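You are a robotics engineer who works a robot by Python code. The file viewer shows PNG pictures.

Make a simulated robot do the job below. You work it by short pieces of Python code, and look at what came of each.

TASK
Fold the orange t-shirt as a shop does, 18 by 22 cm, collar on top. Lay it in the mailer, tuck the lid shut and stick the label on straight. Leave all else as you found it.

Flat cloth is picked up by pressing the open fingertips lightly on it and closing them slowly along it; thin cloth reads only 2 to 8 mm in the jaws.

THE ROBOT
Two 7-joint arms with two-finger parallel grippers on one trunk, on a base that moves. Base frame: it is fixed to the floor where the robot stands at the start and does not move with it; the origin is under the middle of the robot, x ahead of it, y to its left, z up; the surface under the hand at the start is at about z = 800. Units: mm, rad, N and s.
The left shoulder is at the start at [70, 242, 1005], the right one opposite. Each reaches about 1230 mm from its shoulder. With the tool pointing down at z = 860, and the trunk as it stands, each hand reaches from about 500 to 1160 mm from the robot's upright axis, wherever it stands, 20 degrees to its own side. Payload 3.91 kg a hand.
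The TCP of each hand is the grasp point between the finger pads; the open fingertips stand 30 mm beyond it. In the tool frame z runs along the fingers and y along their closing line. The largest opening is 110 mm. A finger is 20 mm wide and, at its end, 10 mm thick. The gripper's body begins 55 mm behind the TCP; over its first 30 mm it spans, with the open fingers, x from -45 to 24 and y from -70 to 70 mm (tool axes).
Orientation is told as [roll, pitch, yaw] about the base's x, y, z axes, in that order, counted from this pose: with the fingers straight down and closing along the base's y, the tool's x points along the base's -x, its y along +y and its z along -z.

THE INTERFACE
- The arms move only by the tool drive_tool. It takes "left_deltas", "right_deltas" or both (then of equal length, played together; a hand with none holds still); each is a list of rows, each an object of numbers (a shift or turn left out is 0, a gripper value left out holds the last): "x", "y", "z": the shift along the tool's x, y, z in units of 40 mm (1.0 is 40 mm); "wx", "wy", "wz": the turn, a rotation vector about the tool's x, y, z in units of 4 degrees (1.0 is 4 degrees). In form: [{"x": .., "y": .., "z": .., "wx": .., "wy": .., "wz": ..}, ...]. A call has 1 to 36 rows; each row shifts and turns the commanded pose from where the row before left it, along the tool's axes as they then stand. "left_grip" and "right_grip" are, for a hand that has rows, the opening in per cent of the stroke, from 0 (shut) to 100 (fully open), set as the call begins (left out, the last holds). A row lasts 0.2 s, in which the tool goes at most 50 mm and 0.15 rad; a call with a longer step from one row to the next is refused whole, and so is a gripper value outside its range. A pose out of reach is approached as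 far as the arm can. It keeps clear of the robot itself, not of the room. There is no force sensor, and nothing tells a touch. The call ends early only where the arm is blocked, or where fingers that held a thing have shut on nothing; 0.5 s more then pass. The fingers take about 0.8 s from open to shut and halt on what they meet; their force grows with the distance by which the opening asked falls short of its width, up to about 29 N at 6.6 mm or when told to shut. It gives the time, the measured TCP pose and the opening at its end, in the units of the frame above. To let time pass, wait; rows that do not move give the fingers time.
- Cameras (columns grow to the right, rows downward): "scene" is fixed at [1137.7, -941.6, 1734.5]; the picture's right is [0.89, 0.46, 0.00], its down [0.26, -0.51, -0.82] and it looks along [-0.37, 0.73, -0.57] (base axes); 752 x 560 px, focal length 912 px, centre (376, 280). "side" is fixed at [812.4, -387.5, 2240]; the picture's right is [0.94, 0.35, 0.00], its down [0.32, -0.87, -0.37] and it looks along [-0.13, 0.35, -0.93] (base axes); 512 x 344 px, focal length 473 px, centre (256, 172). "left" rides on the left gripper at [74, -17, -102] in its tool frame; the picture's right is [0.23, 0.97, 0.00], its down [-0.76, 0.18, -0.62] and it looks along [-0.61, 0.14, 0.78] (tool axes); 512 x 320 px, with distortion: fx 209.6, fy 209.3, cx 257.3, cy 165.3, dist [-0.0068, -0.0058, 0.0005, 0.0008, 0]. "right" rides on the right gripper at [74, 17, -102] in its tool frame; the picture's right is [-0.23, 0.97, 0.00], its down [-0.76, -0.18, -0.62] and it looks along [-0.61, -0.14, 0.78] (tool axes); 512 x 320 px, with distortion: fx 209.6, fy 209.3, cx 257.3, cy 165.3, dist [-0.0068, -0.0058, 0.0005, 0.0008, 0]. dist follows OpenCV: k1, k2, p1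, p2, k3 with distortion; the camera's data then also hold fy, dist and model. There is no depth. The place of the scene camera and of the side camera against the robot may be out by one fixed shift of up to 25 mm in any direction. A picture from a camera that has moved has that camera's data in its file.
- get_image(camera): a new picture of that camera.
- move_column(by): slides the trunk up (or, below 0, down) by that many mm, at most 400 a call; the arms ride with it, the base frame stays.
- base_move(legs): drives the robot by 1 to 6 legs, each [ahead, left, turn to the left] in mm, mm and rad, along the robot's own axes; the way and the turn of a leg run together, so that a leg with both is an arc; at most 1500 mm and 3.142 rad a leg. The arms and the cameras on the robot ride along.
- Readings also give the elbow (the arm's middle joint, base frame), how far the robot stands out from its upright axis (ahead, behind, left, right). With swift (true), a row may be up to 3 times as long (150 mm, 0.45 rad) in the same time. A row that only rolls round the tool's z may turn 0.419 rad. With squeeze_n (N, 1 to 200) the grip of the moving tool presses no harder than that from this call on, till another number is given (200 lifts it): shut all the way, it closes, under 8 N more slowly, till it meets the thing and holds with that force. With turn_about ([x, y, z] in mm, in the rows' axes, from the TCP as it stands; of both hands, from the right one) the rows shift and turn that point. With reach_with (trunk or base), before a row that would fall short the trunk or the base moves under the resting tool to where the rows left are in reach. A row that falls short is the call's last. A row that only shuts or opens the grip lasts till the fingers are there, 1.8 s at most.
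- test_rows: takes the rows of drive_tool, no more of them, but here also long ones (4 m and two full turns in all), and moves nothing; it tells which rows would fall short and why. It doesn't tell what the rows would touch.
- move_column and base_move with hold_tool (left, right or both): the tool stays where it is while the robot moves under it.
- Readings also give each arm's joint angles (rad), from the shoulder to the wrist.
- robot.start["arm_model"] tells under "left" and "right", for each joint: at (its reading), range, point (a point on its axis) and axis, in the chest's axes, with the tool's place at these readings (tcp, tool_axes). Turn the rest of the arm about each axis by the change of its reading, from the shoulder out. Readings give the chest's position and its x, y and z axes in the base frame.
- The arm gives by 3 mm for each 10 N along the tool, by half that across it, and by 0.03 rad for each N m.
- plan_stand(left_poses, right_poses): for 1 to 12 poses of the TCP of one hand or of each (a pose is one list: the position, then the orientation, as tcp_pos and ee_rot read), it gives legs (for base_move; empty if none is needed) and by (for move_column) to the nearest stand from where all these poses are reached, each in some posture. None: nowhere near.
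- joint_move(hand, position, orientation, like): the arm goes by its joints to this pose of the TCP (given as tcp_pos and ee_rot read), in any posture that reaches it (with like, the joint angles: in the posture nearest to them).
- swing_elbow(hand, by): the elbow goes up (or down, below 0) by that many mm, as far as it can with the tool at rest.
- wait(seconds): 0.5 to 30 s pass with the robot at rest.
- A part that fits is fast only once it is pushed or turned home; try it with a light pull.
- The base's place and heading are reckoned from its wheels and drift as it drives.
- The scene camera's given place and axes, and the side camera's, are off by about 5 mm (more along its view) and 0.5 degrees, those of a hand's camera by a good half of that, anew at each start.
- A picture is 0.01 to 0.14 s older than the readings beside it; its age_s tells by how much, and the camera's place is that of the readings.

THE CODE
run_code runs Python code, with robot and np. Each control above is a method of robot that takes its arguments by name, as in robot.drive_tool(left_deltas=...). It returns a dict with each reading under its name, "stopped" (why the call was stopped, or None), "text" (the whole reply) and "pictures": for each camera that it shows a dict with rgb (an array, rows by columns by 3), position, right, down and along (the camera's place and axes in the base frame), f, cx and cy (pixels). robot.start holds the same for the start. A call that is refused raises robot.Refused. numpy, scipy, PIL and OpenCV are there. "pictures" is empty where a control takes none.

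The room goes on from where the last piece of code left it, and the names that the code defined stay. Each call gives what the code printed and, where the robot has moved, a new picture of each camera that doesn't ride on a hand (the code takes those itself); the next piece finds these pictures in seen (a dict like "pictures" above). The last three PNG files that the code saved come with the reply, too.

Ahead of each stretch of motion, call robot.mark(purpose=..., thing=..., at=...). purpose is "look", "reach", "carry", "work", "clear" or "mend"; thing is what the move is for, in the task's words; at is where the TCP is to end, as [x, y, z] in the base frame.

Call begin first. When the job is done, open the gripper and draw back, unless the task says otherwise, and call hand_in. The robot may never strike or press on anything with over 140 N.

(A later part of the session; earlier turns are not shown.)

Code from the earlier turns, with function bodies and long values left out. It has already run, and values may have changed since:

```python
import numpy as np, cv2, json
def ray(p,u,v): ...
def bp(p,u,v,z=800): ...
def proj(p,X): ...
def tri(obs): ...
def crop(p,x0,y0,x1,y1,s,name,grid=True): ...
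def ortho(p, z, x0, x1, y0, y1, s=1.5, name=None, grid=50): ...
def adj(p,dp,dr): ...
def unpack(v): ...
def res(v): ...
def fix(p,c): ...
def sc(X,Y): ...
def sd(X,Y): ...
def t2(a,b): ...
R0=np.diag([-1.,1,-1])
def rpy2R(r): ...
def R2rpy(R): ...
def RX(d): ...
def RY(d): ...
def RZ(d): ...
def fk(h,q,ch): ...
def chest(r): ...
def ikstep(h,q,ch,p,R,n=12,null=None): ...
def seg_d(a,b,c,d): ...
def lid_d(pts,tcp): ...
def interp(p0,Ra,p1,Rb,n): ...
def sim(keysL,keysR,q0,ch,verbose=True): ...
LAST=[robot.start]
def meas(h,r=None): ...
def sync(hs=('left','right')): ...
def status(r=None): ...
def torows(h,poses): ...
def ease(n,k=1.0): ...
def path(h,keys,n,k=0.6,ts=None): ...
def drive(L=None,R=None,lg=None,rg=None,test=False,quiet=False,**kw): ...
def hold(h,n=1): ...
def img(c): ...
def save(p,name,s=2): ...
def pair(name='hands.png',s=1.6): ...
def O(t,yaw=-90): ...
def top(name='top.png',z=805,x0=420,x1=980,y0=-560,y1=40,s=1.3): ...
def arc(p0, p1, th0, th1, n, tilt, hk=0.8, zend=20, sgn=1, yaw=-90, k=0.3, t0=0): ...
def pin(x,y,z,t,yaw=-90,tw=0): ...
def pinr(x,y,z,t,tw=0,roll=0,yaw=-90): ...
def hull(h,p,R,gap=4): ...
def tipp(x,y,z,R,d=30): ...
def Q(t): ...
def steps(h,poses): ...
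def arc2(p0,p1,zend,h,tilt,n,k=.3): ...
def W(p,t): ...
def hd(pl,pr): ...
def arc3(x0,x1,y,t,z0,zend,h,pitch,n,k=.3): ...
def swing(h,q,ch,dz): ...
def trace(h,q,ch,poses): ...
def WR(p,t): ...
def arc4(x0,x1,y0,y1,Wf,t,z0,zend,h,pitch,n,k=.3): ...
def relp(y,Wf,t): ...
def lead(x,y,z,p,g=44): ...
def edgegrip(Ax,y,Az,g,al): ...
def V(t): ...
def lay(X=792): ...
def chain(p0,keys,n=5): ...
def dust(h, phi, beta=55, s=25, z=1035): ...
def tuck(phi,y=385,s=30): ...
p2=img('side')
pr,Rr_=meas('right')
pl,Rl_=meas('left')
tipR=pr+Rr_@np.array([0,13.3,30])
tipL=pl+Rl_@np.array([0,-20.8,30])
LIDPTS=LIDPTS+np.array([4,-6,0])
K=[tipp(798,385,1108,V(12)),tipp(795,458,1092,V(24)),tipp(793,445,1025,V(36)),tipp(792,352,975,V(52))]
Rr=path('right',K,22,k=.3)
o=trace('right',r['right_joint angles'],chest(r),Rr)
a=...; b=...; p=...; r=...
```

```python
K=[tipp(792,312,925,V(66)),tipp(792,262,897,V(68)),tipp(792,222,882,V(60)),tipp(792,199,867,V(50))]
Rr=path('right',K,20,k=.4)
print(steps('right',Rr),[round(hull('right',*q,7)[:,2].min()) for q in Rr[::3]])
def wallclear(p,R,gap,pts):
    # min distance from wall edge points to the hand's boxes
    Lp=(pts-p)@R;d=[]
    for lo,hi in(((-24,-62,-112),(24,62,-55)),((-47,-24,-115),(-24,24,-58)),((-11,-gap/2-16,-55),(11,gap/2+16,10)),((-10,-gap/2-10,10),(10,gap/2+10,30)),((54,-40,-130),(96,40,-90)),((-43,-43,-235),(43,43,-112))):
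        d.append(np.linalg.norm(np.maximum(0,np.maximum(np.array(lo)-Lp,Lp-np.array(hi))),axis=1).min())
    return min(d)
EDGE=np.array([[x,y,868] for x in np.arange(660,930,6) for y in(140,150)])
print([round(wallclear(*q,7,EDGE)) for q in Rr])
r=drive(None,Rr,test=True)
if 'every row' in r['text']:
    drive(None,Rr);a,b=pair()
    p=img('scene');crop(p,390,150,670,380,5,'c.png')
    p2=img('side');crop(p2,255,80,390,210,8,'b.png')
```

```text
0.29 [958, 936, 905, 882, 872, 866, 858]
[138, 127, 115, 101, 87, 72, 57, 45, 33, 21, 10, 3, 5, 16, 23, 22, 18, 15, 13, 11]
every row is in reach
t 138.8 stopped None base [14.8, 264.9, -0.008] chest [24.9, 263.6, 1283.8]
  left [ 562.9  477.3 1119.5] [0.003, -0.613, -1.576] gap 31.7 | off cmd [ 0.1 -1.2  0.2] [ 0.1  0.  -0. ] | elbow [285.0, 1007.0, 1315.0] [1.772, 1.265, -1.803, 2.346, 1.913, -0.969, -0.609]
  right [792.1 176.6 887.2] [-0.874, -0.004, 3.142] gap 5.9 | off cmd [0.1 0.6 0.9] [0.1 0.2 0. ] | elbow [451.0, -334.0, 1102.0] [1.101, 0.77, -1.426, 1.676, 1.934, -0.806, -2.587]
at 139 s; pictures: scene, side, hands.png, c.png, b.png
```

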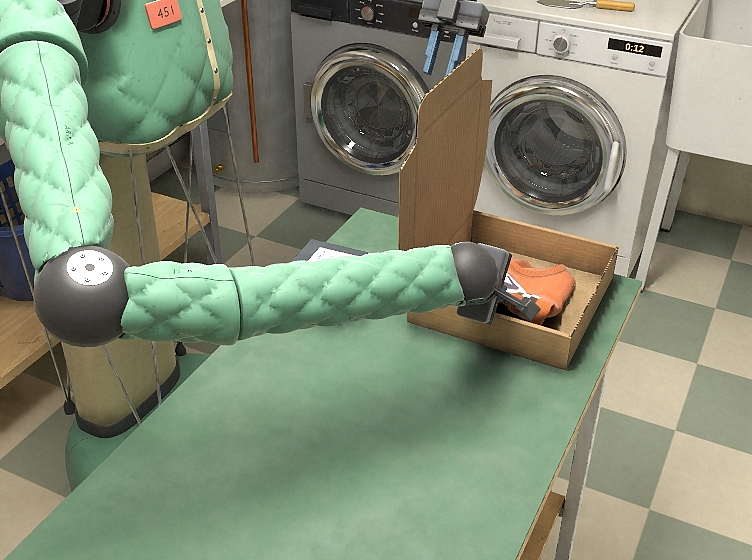

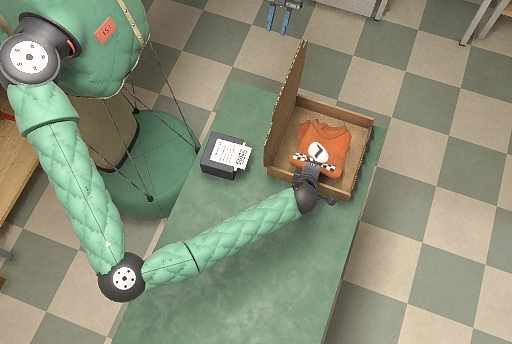

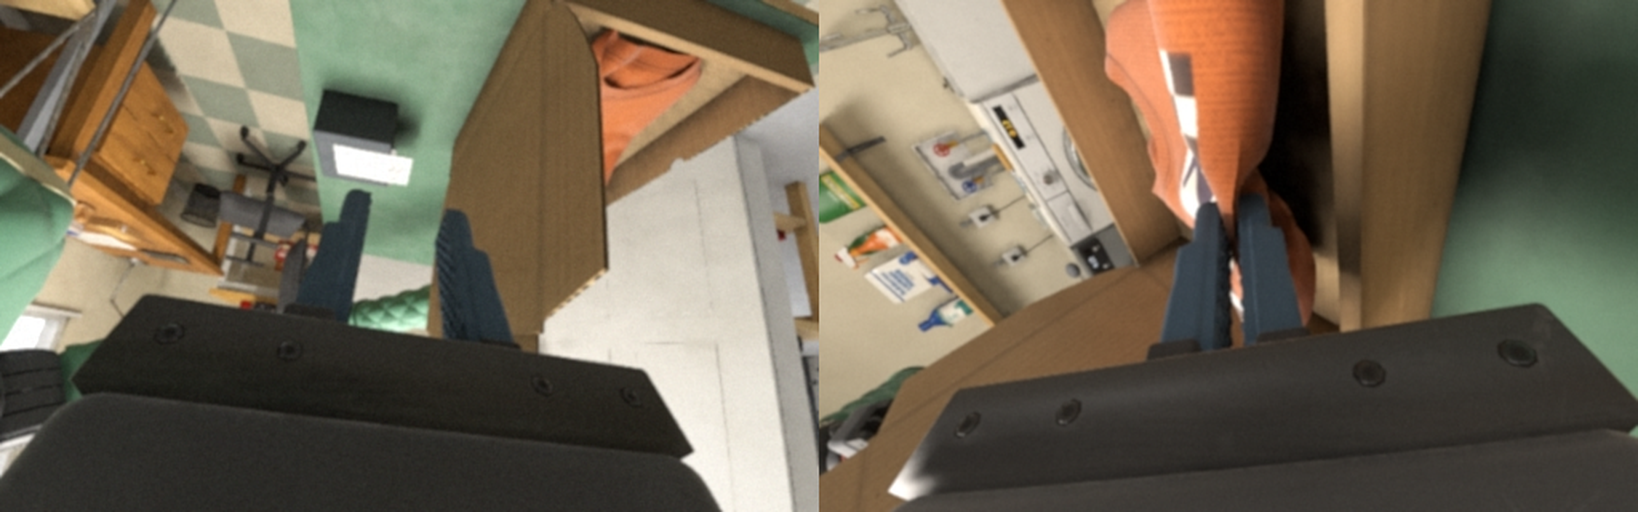

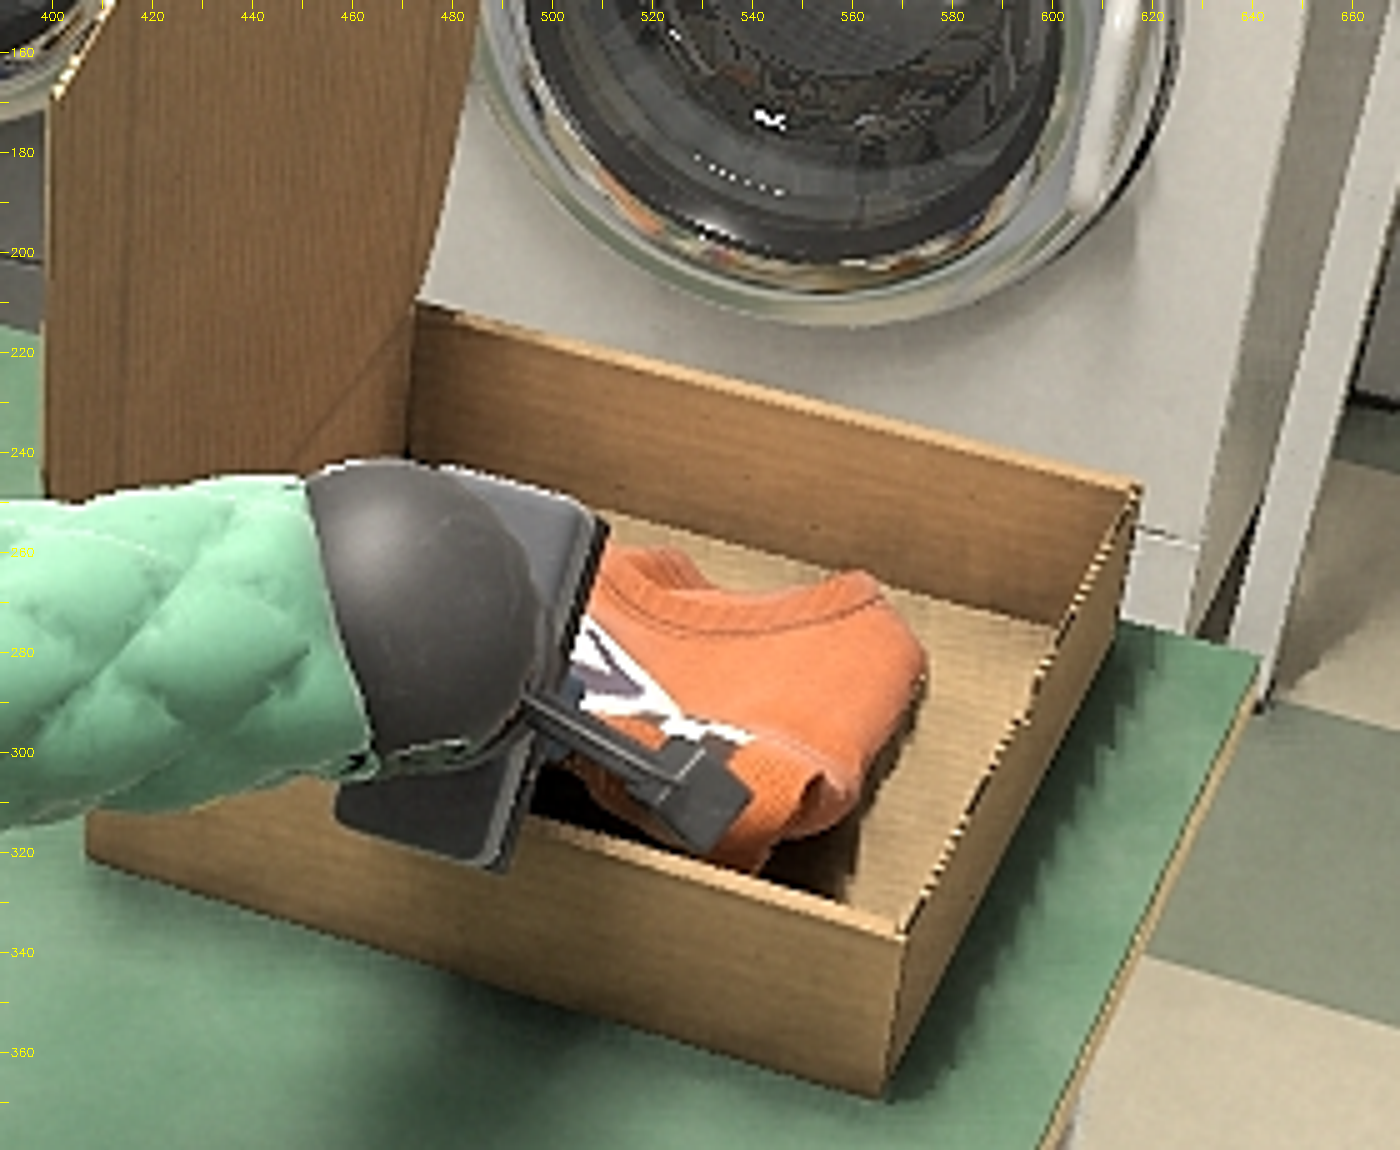

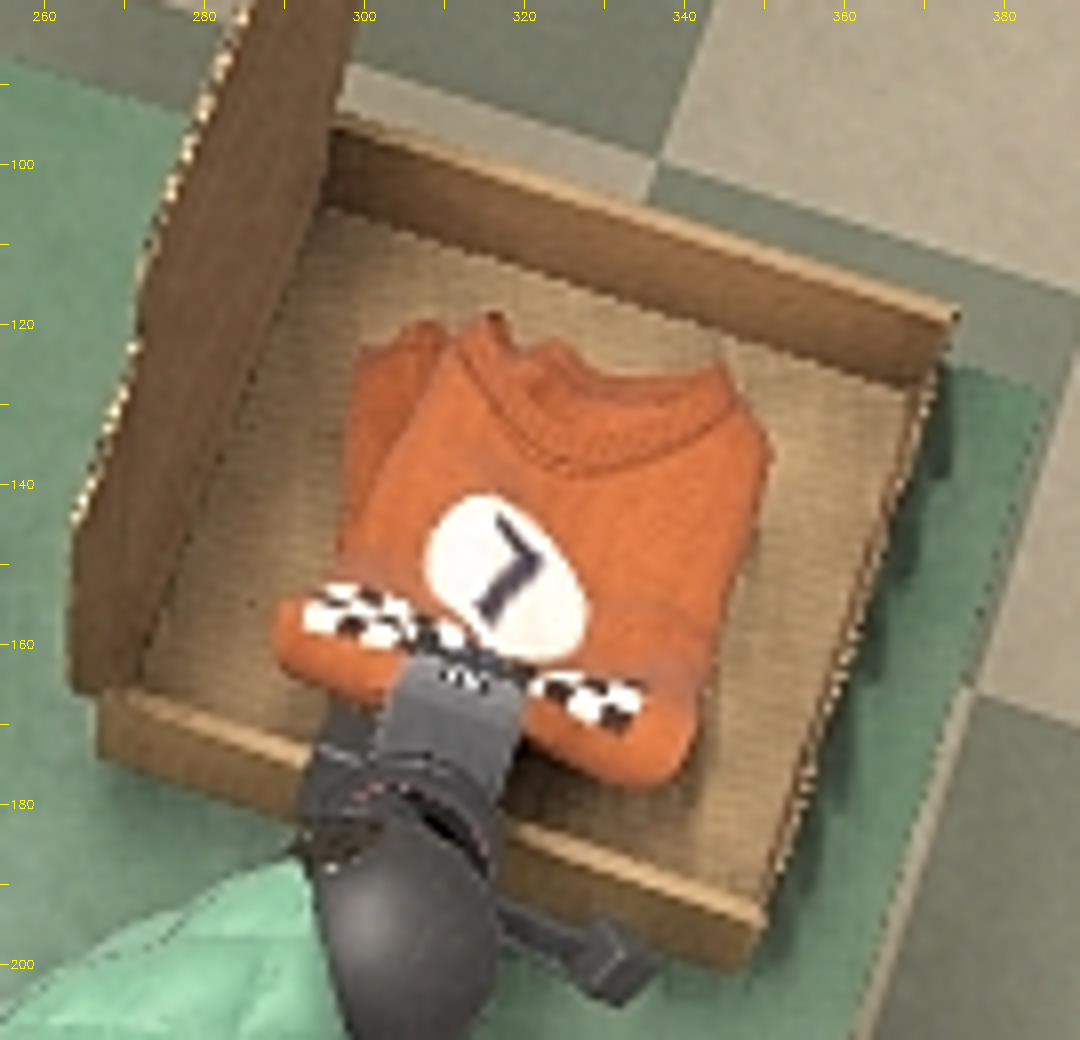

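```python
robot.mark(purpose='clear',thing='orange t-shirt',at=[780,120,960])
Rr=path('right',[tipp(792,201,873,V(50)),tipp(792,176,897,V(50)),tipp(780,130,950,V(50))],9,k=.3,ts=[2,4.5,8])
print([round(wallclear(*q,22,EDGE)) for q in Rr])
drive(None,Rr,rg=22,squeeze_n=200);a,b=pair()
p=img('scene');crop(p,390,150,670,380,5,'c.png')
p2=img('side');ortho(p2,820,630,950,120,460,3,'b.png',grid=20)
```

```text
[5, 8, 11, 11, 18, 26, 40, 55, 70]
t 141.4 stopped None base [14.8, 264.9, -0.008] chest [24.4, 262.9, 1284.9]
  left [ 563.   476.9 1119.4] [0.002, -0.613, -1.576] gap 31.7 | off cmd [ 0.2 -1.6  0.1] [ 0.1  0.1 -0.1] | elbow [286.0, 1007.0, 1316.0] [1.77, 1.265, -1.805, 2.344, 1.911, -0.967, -0.611]
  right [779.9 106.6 968.8] [-0.873, -0.005, 3.142] gap 21.9 | off cmd [-0.1 -0.4 -0.5] [0.  0.3 0. ] | elbow [413.0, -386.0, 1144.0] [1.148, 0.902, -1.361, 1.768, 1.998, -0.904, -2.58]
at 141 s; pictures: scene, side, hands.png, c.png, b.png
```

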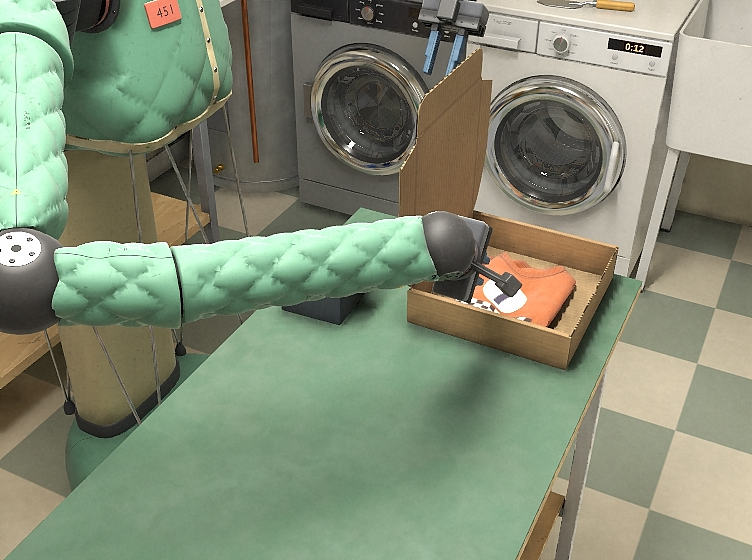

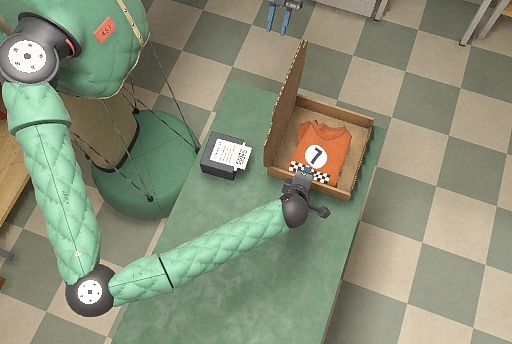

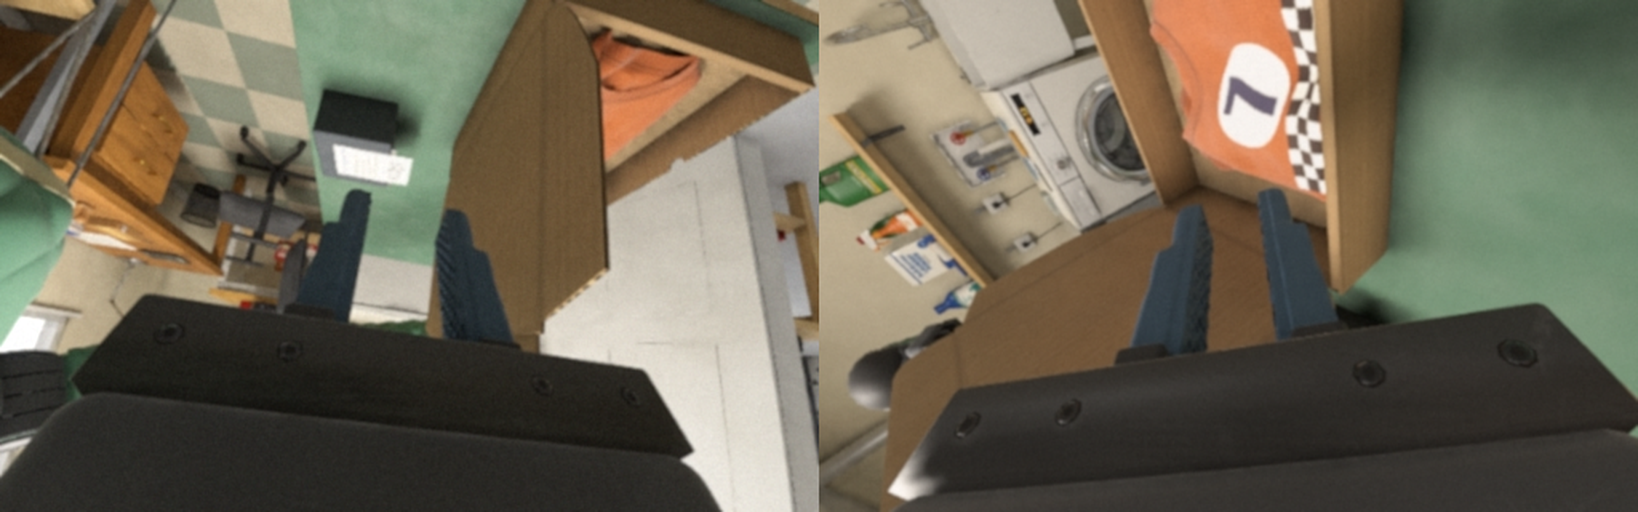

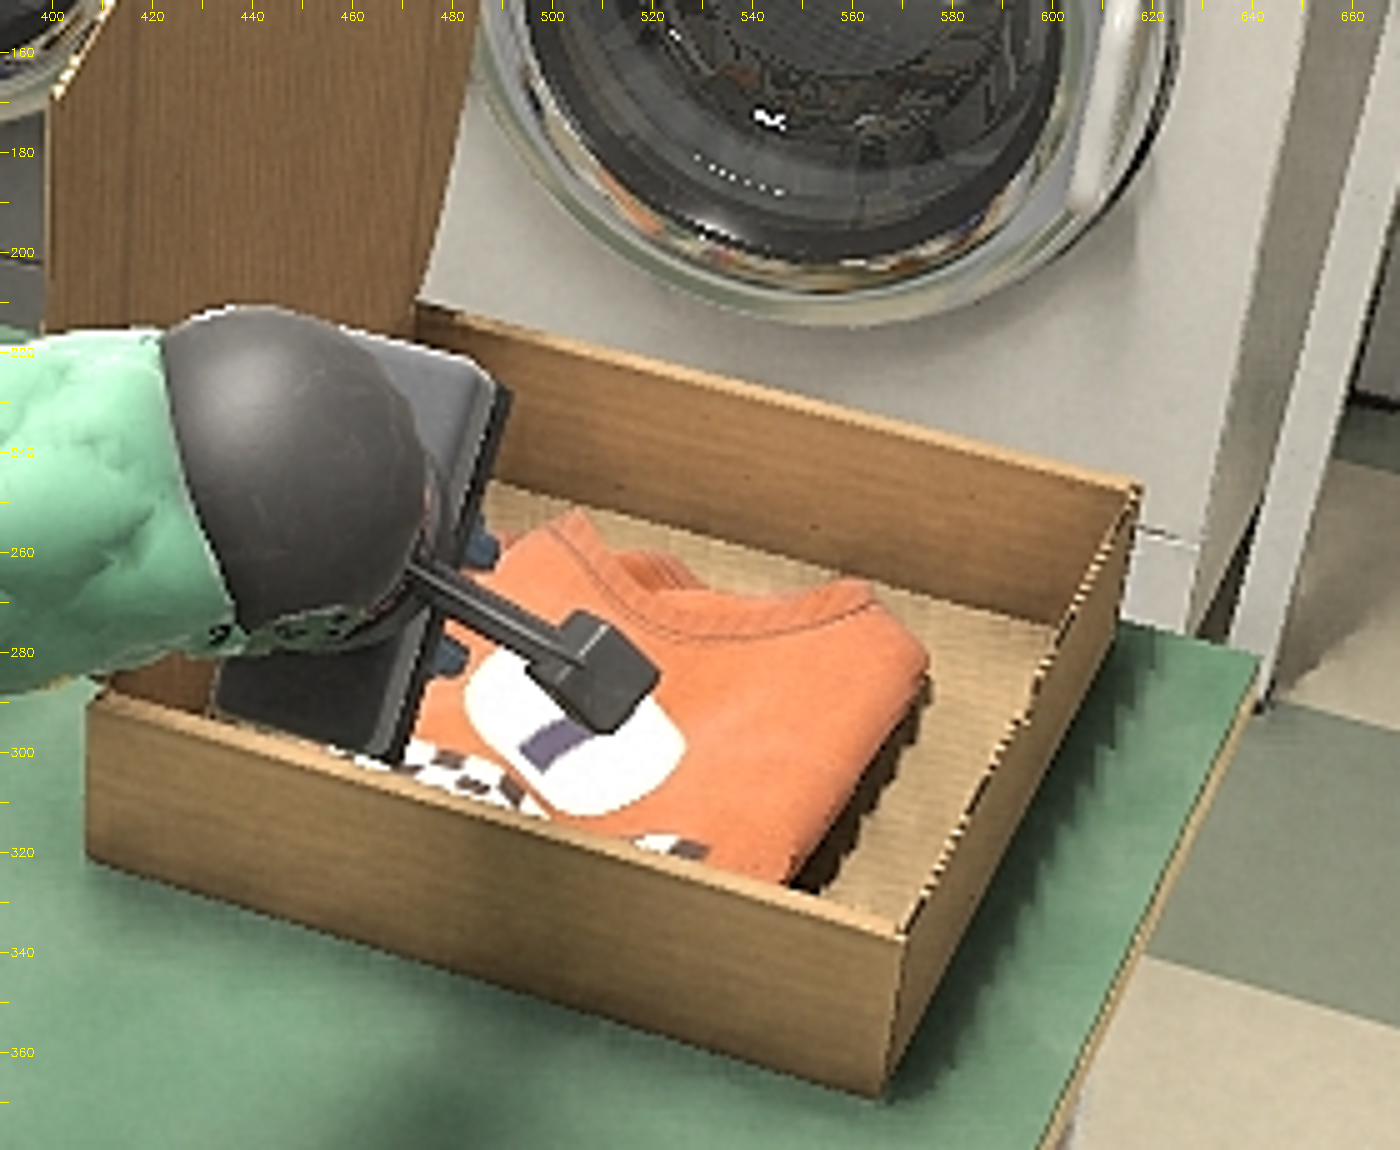

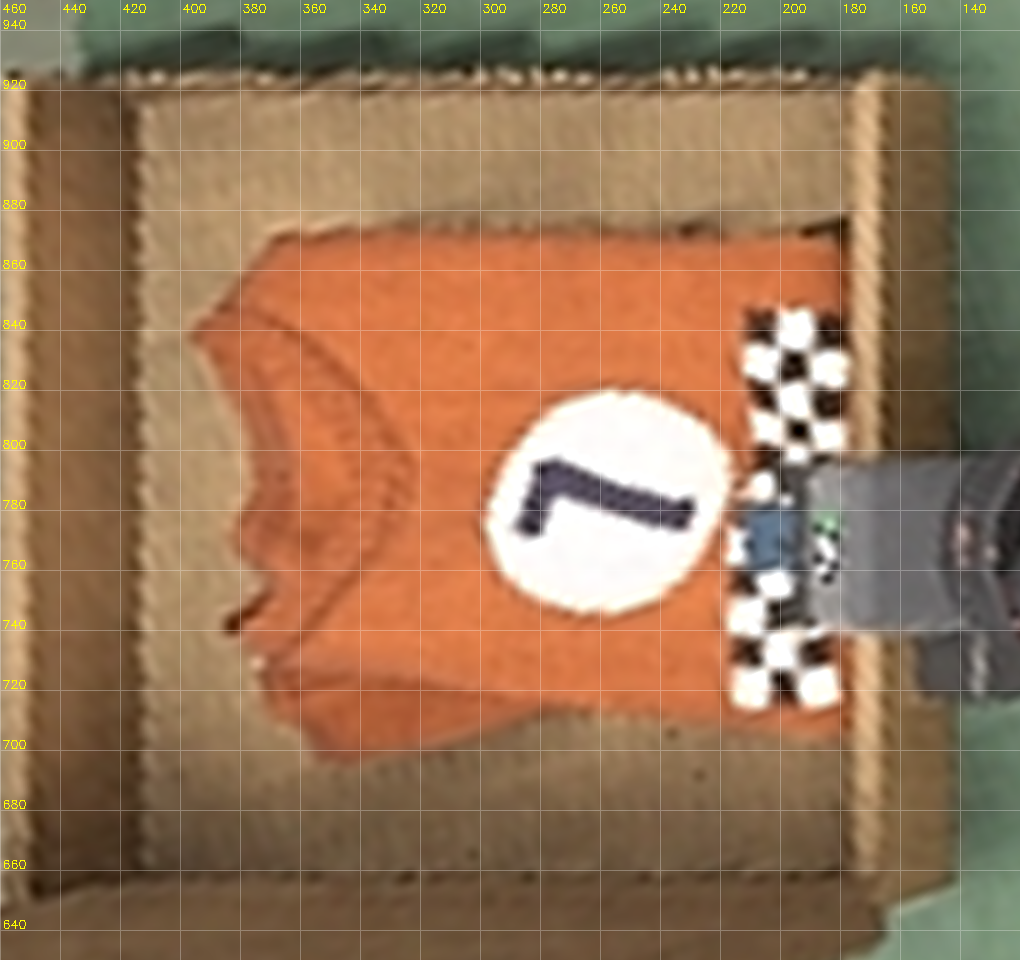

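```python
robot.mark(purpose='look',thing='orange t-shirt',at=[810,235,985])
Rr=path('right',[tipp(812,245,955,V(12))],8,k=.7)
r=LAST[0];o=trace('right',r['right_joint angles'],chest(r),Rr);print([round(x[3]) for x in o],steps('right',Rr))
if min(x[3] for x in o)>75 and steps('right',Rr)<1:
    drive(None,Rr);b=img('right');save(b,'a.png',2.5)
    ortho(b,820,640,930,120,450,3,'b.png',grid=20)
```

```text
[125, 127, 132, 128, 119, 115, 114, 111] 0.73
t 143.3 stopped None base [14.8, 264.9, -0.008] chest [25.8, 265.6, 1283.5]
  left [ 563.   477.5 1119.2] [0.002, -0.613, -1.576] gap 31.7 | off cmd [ 0.2 -1.  -0.1] [ 0.1  0.1 -0.1] | elbow [286.0, 1007.0, 1316.0] [1.773, 1.264, -1.803, 2.347, 1.909, -0.969, -0.604]
  right [811.8 239.1 983.9] [-0.211, -0.002, 3.142] gap 21.9 | off cmd [-0.2  0.3 -0.4] [0.1 0.1 0. ] | elbow [558.0, -237.0, 1239.0] [1.484, 0.55, -1.651, 1.684, 1.571, -1.257, -2.028]
at 143 s; pictures: scene, side, a.png, b.png
```

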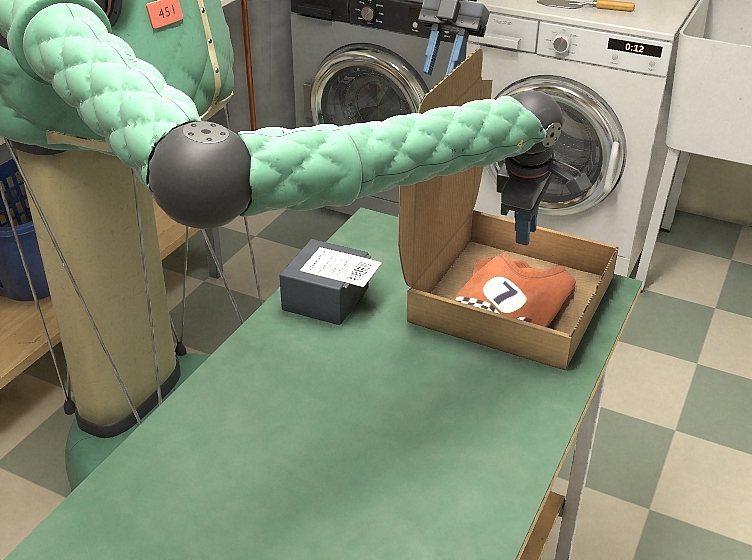

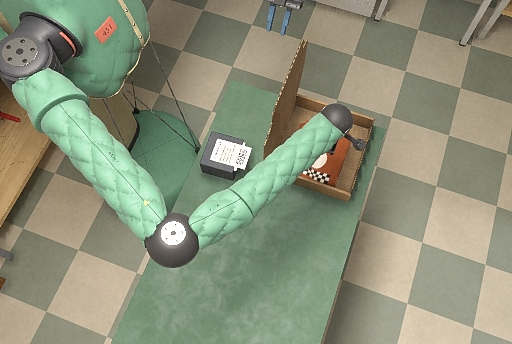

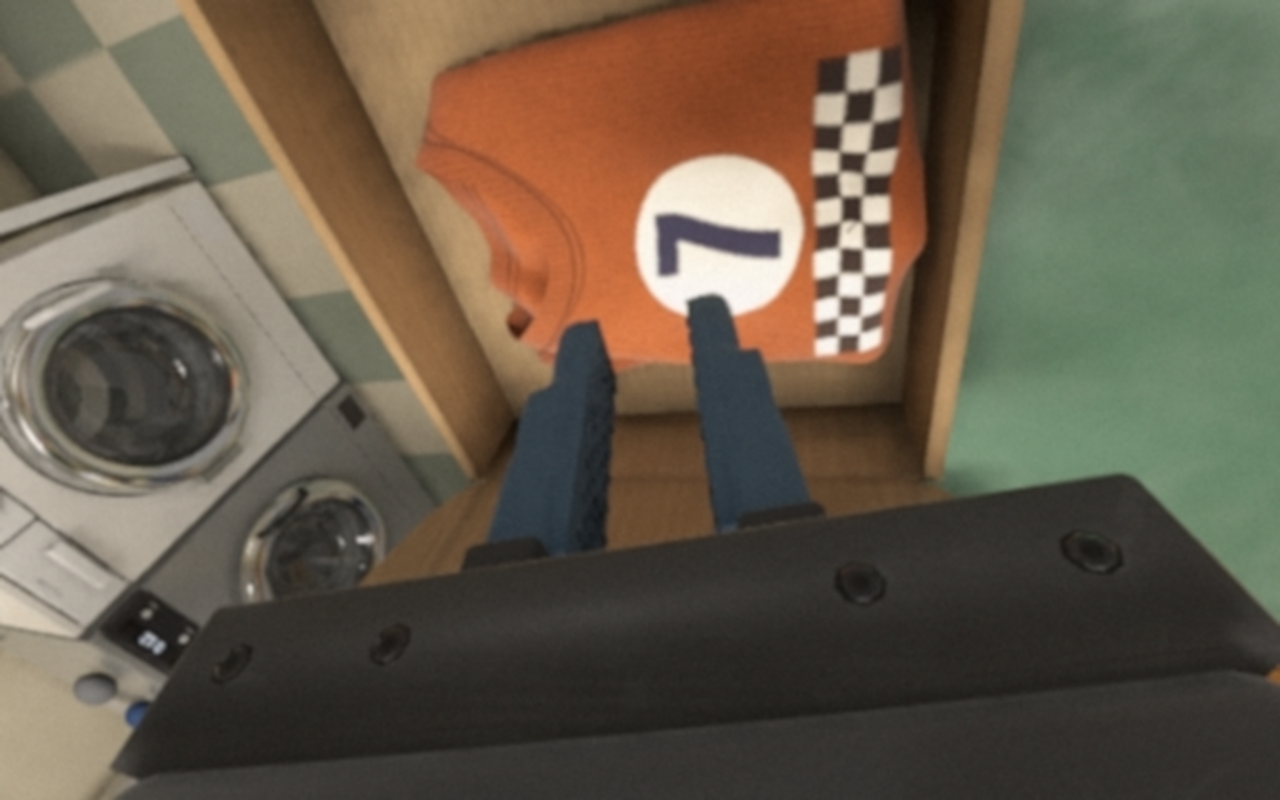

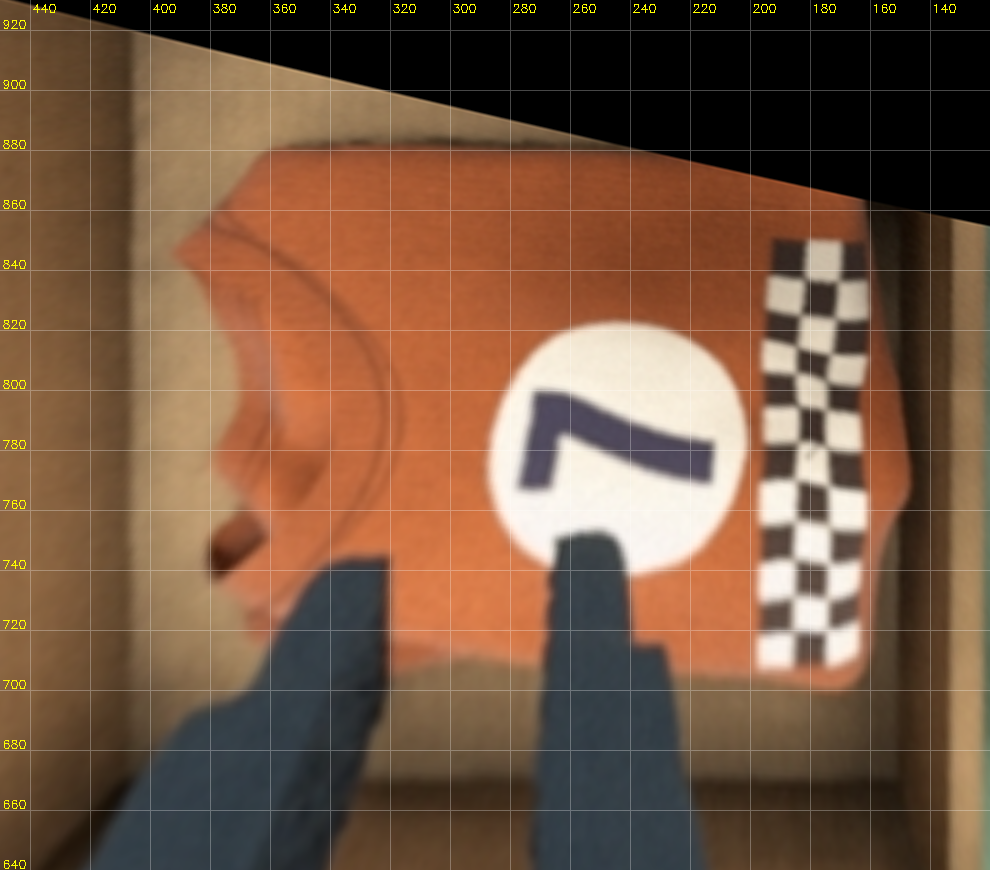

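```python
Rr=path('right',[tipp(798,226,880,V(0)),tipp(796,226,813.5,V(0))],9,k=.8)
r=LAST[0];o=trace('right',r['right_joint angles'],chest(r),Rr);print([round(x[3]) for x in o],steps('right',Rr),[round(wallclear(*q,90,EDGE)) for q in Rr])
if min(x[3] for x in o)>66:
    robot.mark(purpose='work',thing='orange t-shirt',at=[796,241,843])
    drive(None,Rr,rg=90);b=img('right');save(b,'a.png',2)
```

```text
[109, 103, 92, 81, 71, 64, 62, 62, 61] 0.44 [80, 67, 51, 34, 22, 16, 15, 15, 15]
at 143 s; pictures: none, as the robot has not moved
```

```python
Rr=path('right',[tipp(812,226,880,V(0)),tipp(812,226,813.5,V(0))],9,k=.8)
r=LAST[0];o=trace('right',r['right_joint angles'],chest(r),Rr+[tipp(812,241,813.5,V(0))]);print([round(x[3]) for x in o])
if min(x[3] for x in o)>62:
    robot.mark(purpose='work',thing='orange t-shirt',at=[812,241,843])
    drive(None,Rr,rg=90);b=img('right');save(b,'a.png',2)
```

```text
[111, 105, 97, 87, 78, 72, 70, 71, 70, 65]
t 145.4 stopped None base [14.8, 264.9, -0.008] chest [25.6, 265.3, 1283.6]
  left [ 562.7  477.4 1119.5] [0.003, -0.613, -1.576] gap 31.7 | off cmd [-0.1 -1.1  0.2] [ 0.1  0.  -0. ] | elbow [286.0, 1007.0, 1316.0] [1.773, 1.264, -1.803, 2.347, 1.909, -0.969, -0.604]
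  right [811.7 226.5 843.9] [0.004, 0.0, 3.14] gap 90.1 | off cmd [-0.3  0.5  0.4] [-0.2  0.  -0.1] | elbow [573.1, -193.0, 1194.0] [1.407, 0.459, -1.801, 1.573, 1.408, -1.269, -1.993]
at 145 s; pictures: scene, side, a.png
```

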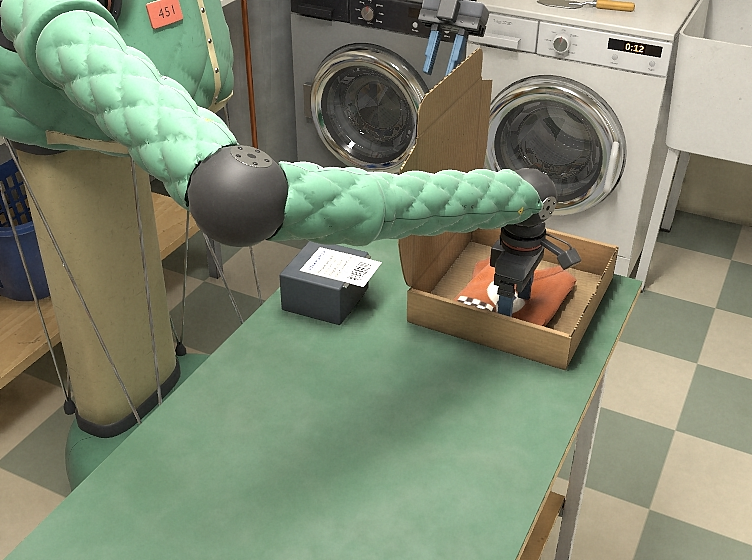

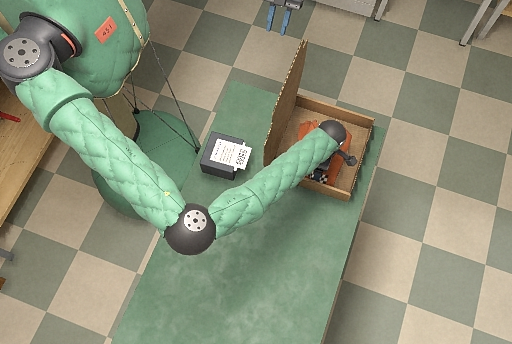

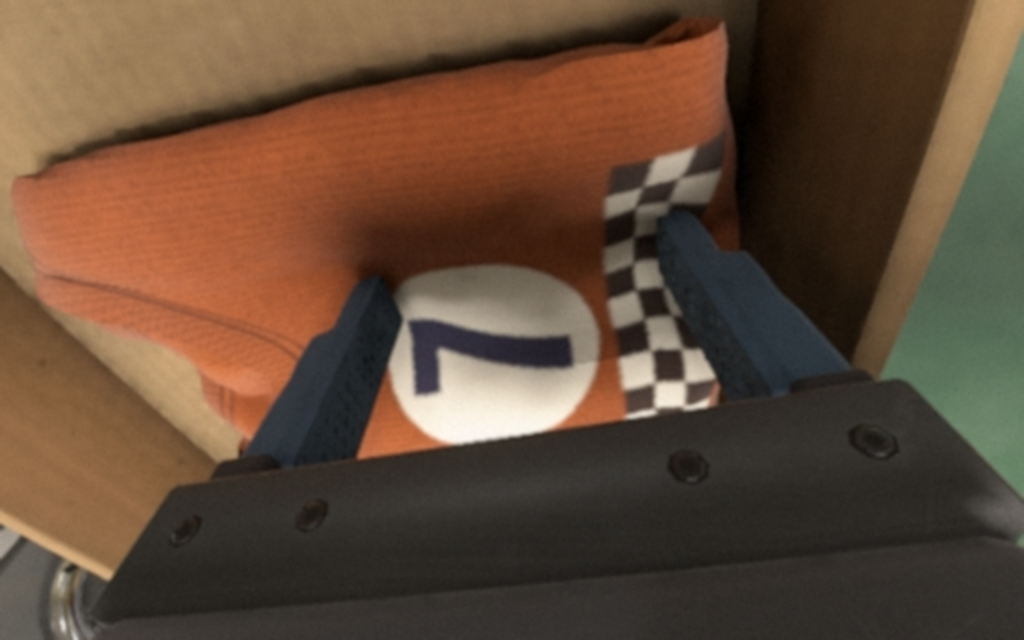

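```python
Rr=path('right',[tipp(812,242,812.7,V(0))],5,k=.6)
drive(None,Rr)
robot.mark(purpose='clear',thing='orange t-shirt',at=[812,228,975])
drive(None,path('right',[tipp(812,242,850,V(0)),tipp(814,232,950,V(10))],7,k=.5),rg=90)
b=img('right');save(b,'a.png',2.5)
ortho(b,822,640,930,120,450,3,'b.png',grid=20)
p=img('scene');crop(p,390,190,650,380,5,'c.png')
```

```text
t 146.6 stopped None base [14.8, 264.9, -0.008] chest [25.3, 265.2, 1283.6]
  left [ 562.8  477.3 1119.3] [0.002, -0.613, -1.576] gap 31.7 | off cmd [ 0.  -1.2  0. ] [ 0.1  0.1 -0.1] | elbow [287.0, 1007.0, 1316.0] [1.773, 1.264, -1.803, 2.347, 1.909, -0.969, -0.604]
  right [811.9 241.3 843.3] [0.005, 0.0, 3.14] gap 89.9 | off cmd [-0.1 -0.7  0.6] [-0.3  0.  -0.1] | elbow [577.0, -181.0, 1191.0] [1.403, 0.436, -1.796, 1.559, 1.407, -1.274, -1.983]
t 148.6 stopped None base [14.8, 264.9, -0.008] chest [25.8, 265.0, 1283.9]
  left [ 563.2  477.6 1119.2] [0.002, -0.614, -1.576] gap 31.7 | off cmd [ 0.4 -0.9 -0.1] [ 0.   0.1 -0.1] | elbow [286.0, 1007.0, 1316.0] [1.772, 1.264, -1.803, 2.347, 1.909, -0.967, -0.606]
  right [814.1 227.1 979.2] [-0.175, 0.002, 3.14] gap 90.1 | off cmd [ 0.1  0.3 -0.3] [ 0.  -0.1 -0.1] | elbow [557.0, -239.0, 1243.0] [1.492, 0.555, -1.67, 1.681, 1.557, -1.276, -2.03]
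at 149 s; pictures: scene, side, a.png, b.png, c.png
```

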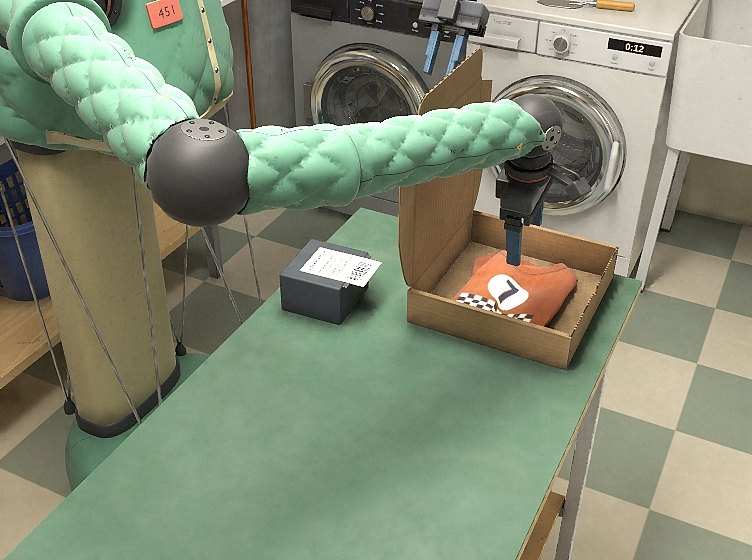

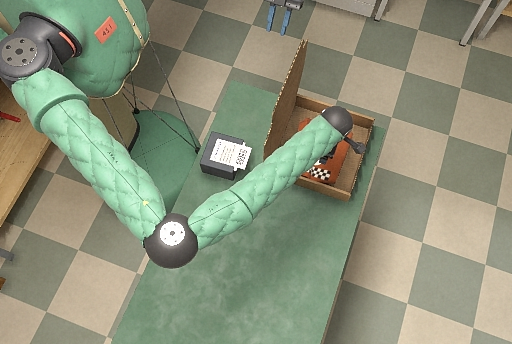

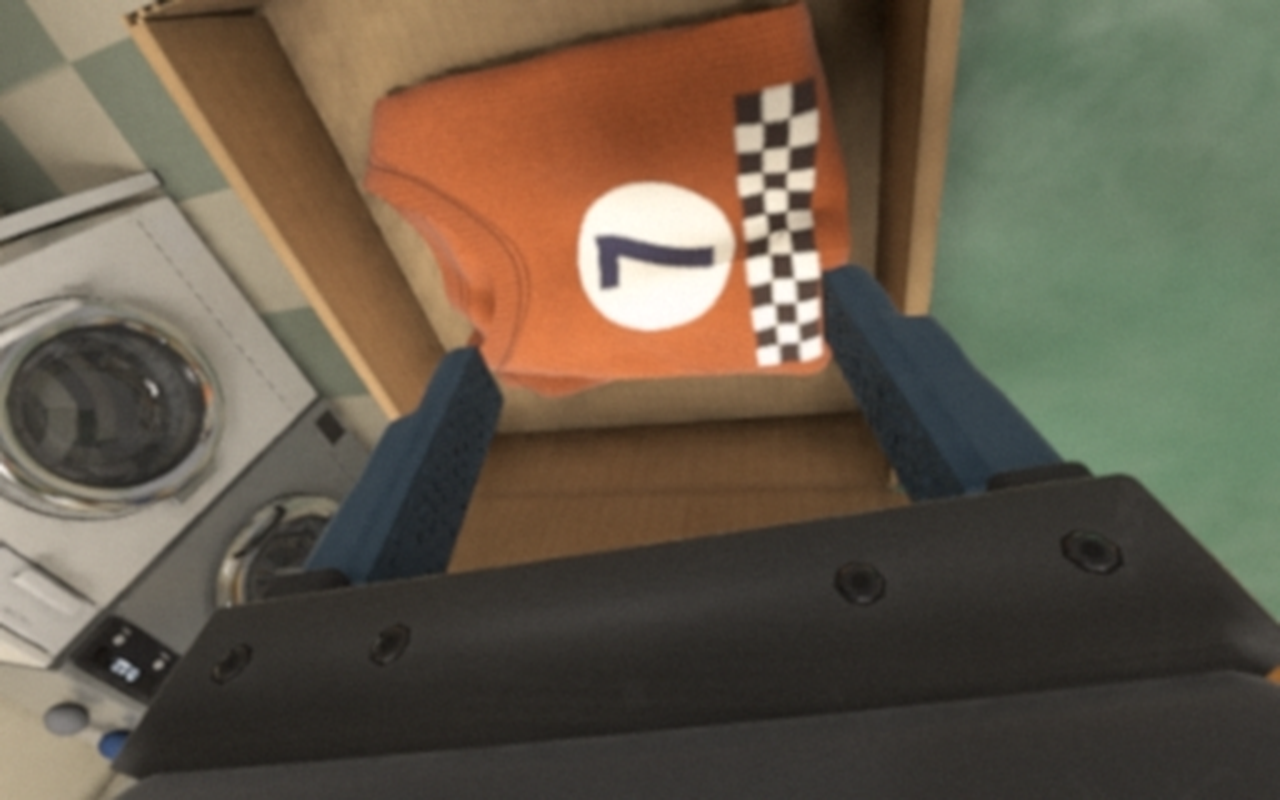

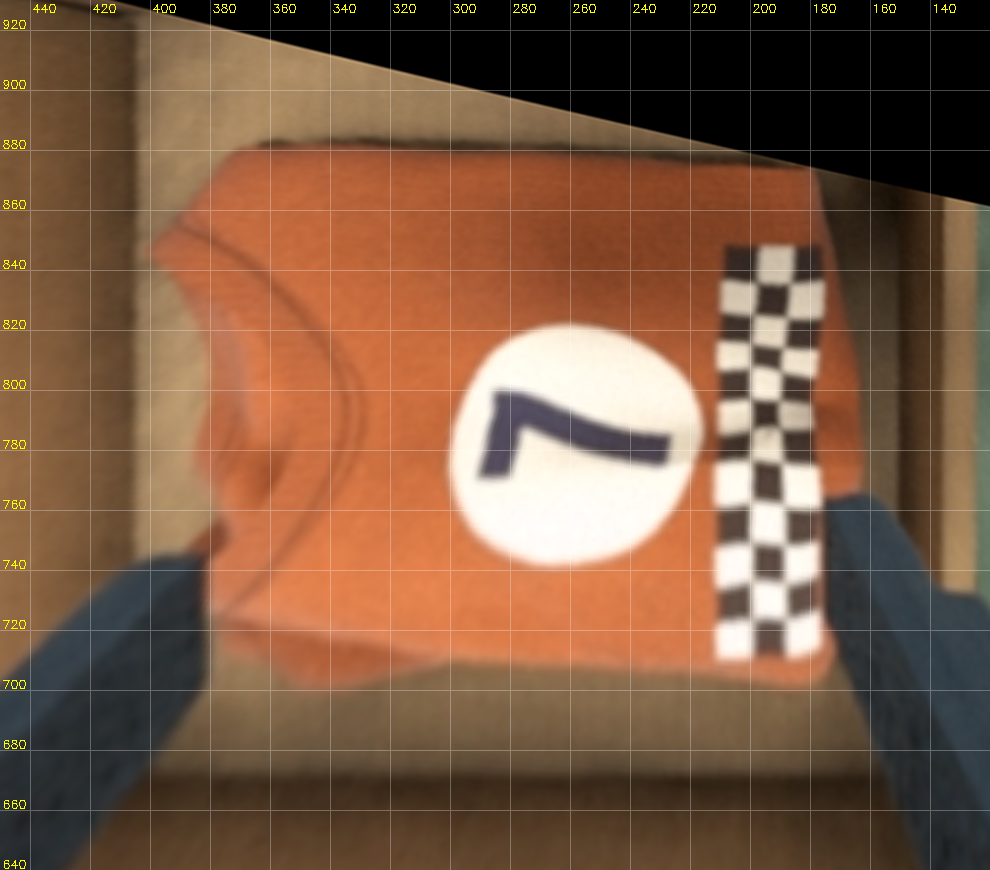

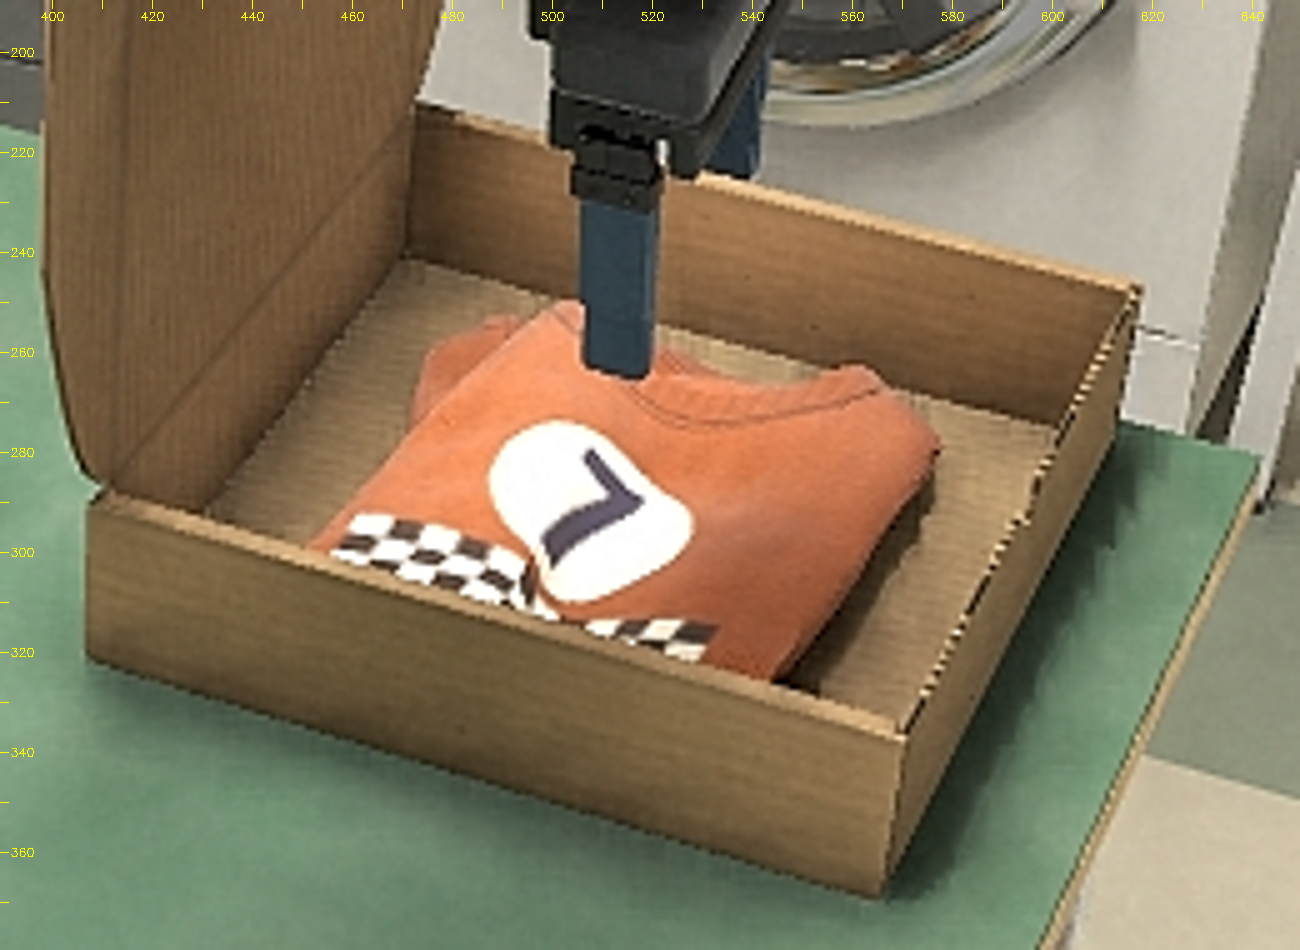

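```python
OFF=np.array([-4,5.5,0]) # fixed-camera frame = robot frame + OFF
def rf(p): 
    q=dict(p);q['position']=np.array(p['position'])-OFF;return q
ps=rf(p)
def S(X,Y): return (390+X/5-.5,190+Y/5-.5)
def B(X,Y): return (X/2.5-.5,Y/2.5-.5)
for nm,s_,b_ in (('band -x corner',(352,515),(758,366)),('band +x corner',(718,625),(735,96)),('7 left end',(592,450),(601,289)),('7 corner',(645,497),(596,237)),('7 foot',(548,560),(714,257)),('collar tip +x',(862,366),(366,184)),('shoulder +x',(942,443),(380,98)),('collar front',(690,428),(528,280))):
    print(nm,tri([(ps,*S(*s_)),(b,*B(*b_))]))
print('box corner far front top',tri([(ps,*S(1142,287)),(b,*B(128,17))]))
```

```text
band -x corner (array([722.4, 210.4, 838.9]), [0.3, 0.3])
band +x corner (array([850.5, 206.9, 839.5]), [0.2, 0.2])
7 left end (array([779.1, 284.4, 837.3]), [0.9, 0.9])
7 corner (array([800.3, 284. , 824.2]), [0.1, 0.1])
7 foot (array([785.3, 225.5, 832.2]), [1.3, 1.3])
collar tip +x (array([844.7, 396.6, 823.4]), [3.2, 3.2])
shoulder +x (array([880. , 370.1, 818.4]), [1.2, 1.2])
collar front (array([795.1, 323.2, 832.3]), [7.8, 7.8])
box corner far front top (array([928.9, 422.1, 868.6]), [1.9, 1.9])
at 149 s; pictures: none, as the robot has not moved
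```

```python
XH=659.;YR=155.;YL=413.;ZH=864.;ZT=1128.
def lidcloud():
    pts=[[XH,y,z] for y in np.arange(YR,YL+1,8) for z in np.arange(870,1187,8)]
    pts+=[[XH,y,z] for s in np.arange(0,59,6) for y in(YR-s,YL+s) for z in np.arange(900,1121-0.3*s,6)]
    return np.array(pts,float)
LC=lidcloud()
L=path('left',[tipp(590,478,1152,W(0,-64)),tuck(0,452,28)],14,k=.6)
Rr=path('right',[tipp(795,120,1005,RX(32)@RZ(150)@R0),tipp(720,52,1055,RX(50)@RZ(105)@R0),dust('right',0,s=88,z=1075)],18,k=.5)
L+=[L[-1]]*4
print(steps('left',L),steps('right',Rr));print([round(wallclear(*q,32,LC)) for q in L],[round(wallclear(*q,60,LC)) for q in Rr])
r=LAST[0];o=trace('right',r['right_joint angles'],chest(r),Rr);print([round(x[3]) for x in o],o[-1][0].round(2))
drive(L,Rr,test=True)
drive(L[:14]+[tuck(0,388,28)]+[tuck(f,388,28) for f in range(10,131,10)],None,test=True)
```

```text
0.59 0.82
[66, 67, 68, 67, 66, 64, 61, 57, 51, 46, 42, 40, 38, 36, 36, 36, 36, 36] [107, 105, 103, 99, 95, 90, 87, 88, 89, 84, 77, 71, 64, 56, 48, 40, 33, 28]
[122, 130, 139, 150, 147, 142, 138, 137, 136, 136, 136, 135, 132, 128, 121, 113, 105, 101] [ 1.34  1.19 -1.47  2.07  2.23 -0.85 -1.03]
every row is in reach
every row is in reach
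at 149 s; pictures: scene, side
```

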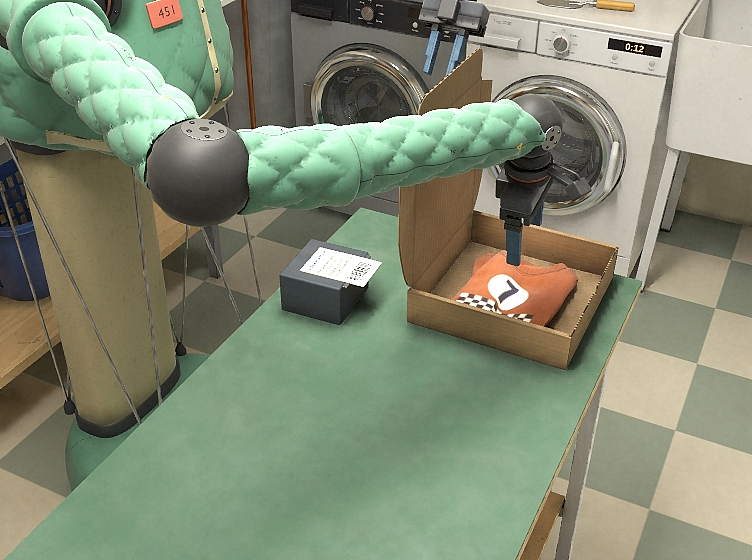

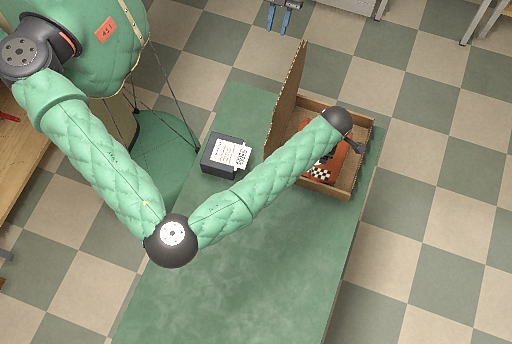

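```python
robot.mark(purpose='reach',thing='mailer lid',at=tuck(0,388,28)[0].tolist())
drive(L,Rr,rg=32);a,b=pair(s=1.8)
p=img('scene');crop(p,370,0,560,300,4,'c.png')
```

```text
t 153.5 stopped None base [14.8, 264.9, -0.008] chest [23.5, 262.3, 1284.2]
  left [ 658.2  481.6 1156.5] [0.51, -1.569, -2.079] gap 31.7 | off cmd [-0.8 -0.4  0.5] [ 0.1 -0.1  0.1] | elbow [270.0, 998.0, 1157.0] [0.857, 1.211, -0.981, 2.059, 2.862, -0.789, -1.536]
  right [ 658.5   41.2 1092.2] [-0.002, -0.956, 1.574] gap 32.2 | off cmd [-0.5 -1.2 -0. ] [-0.2 -0.1  0.1] | elbow [302.0, -473.0, 1234.0] [1.33, 1.199, -1.449, 2.087, 2.206, -0.857, -1.012]
at 154 s; pictures: scene, side, hands.png, c.png
```

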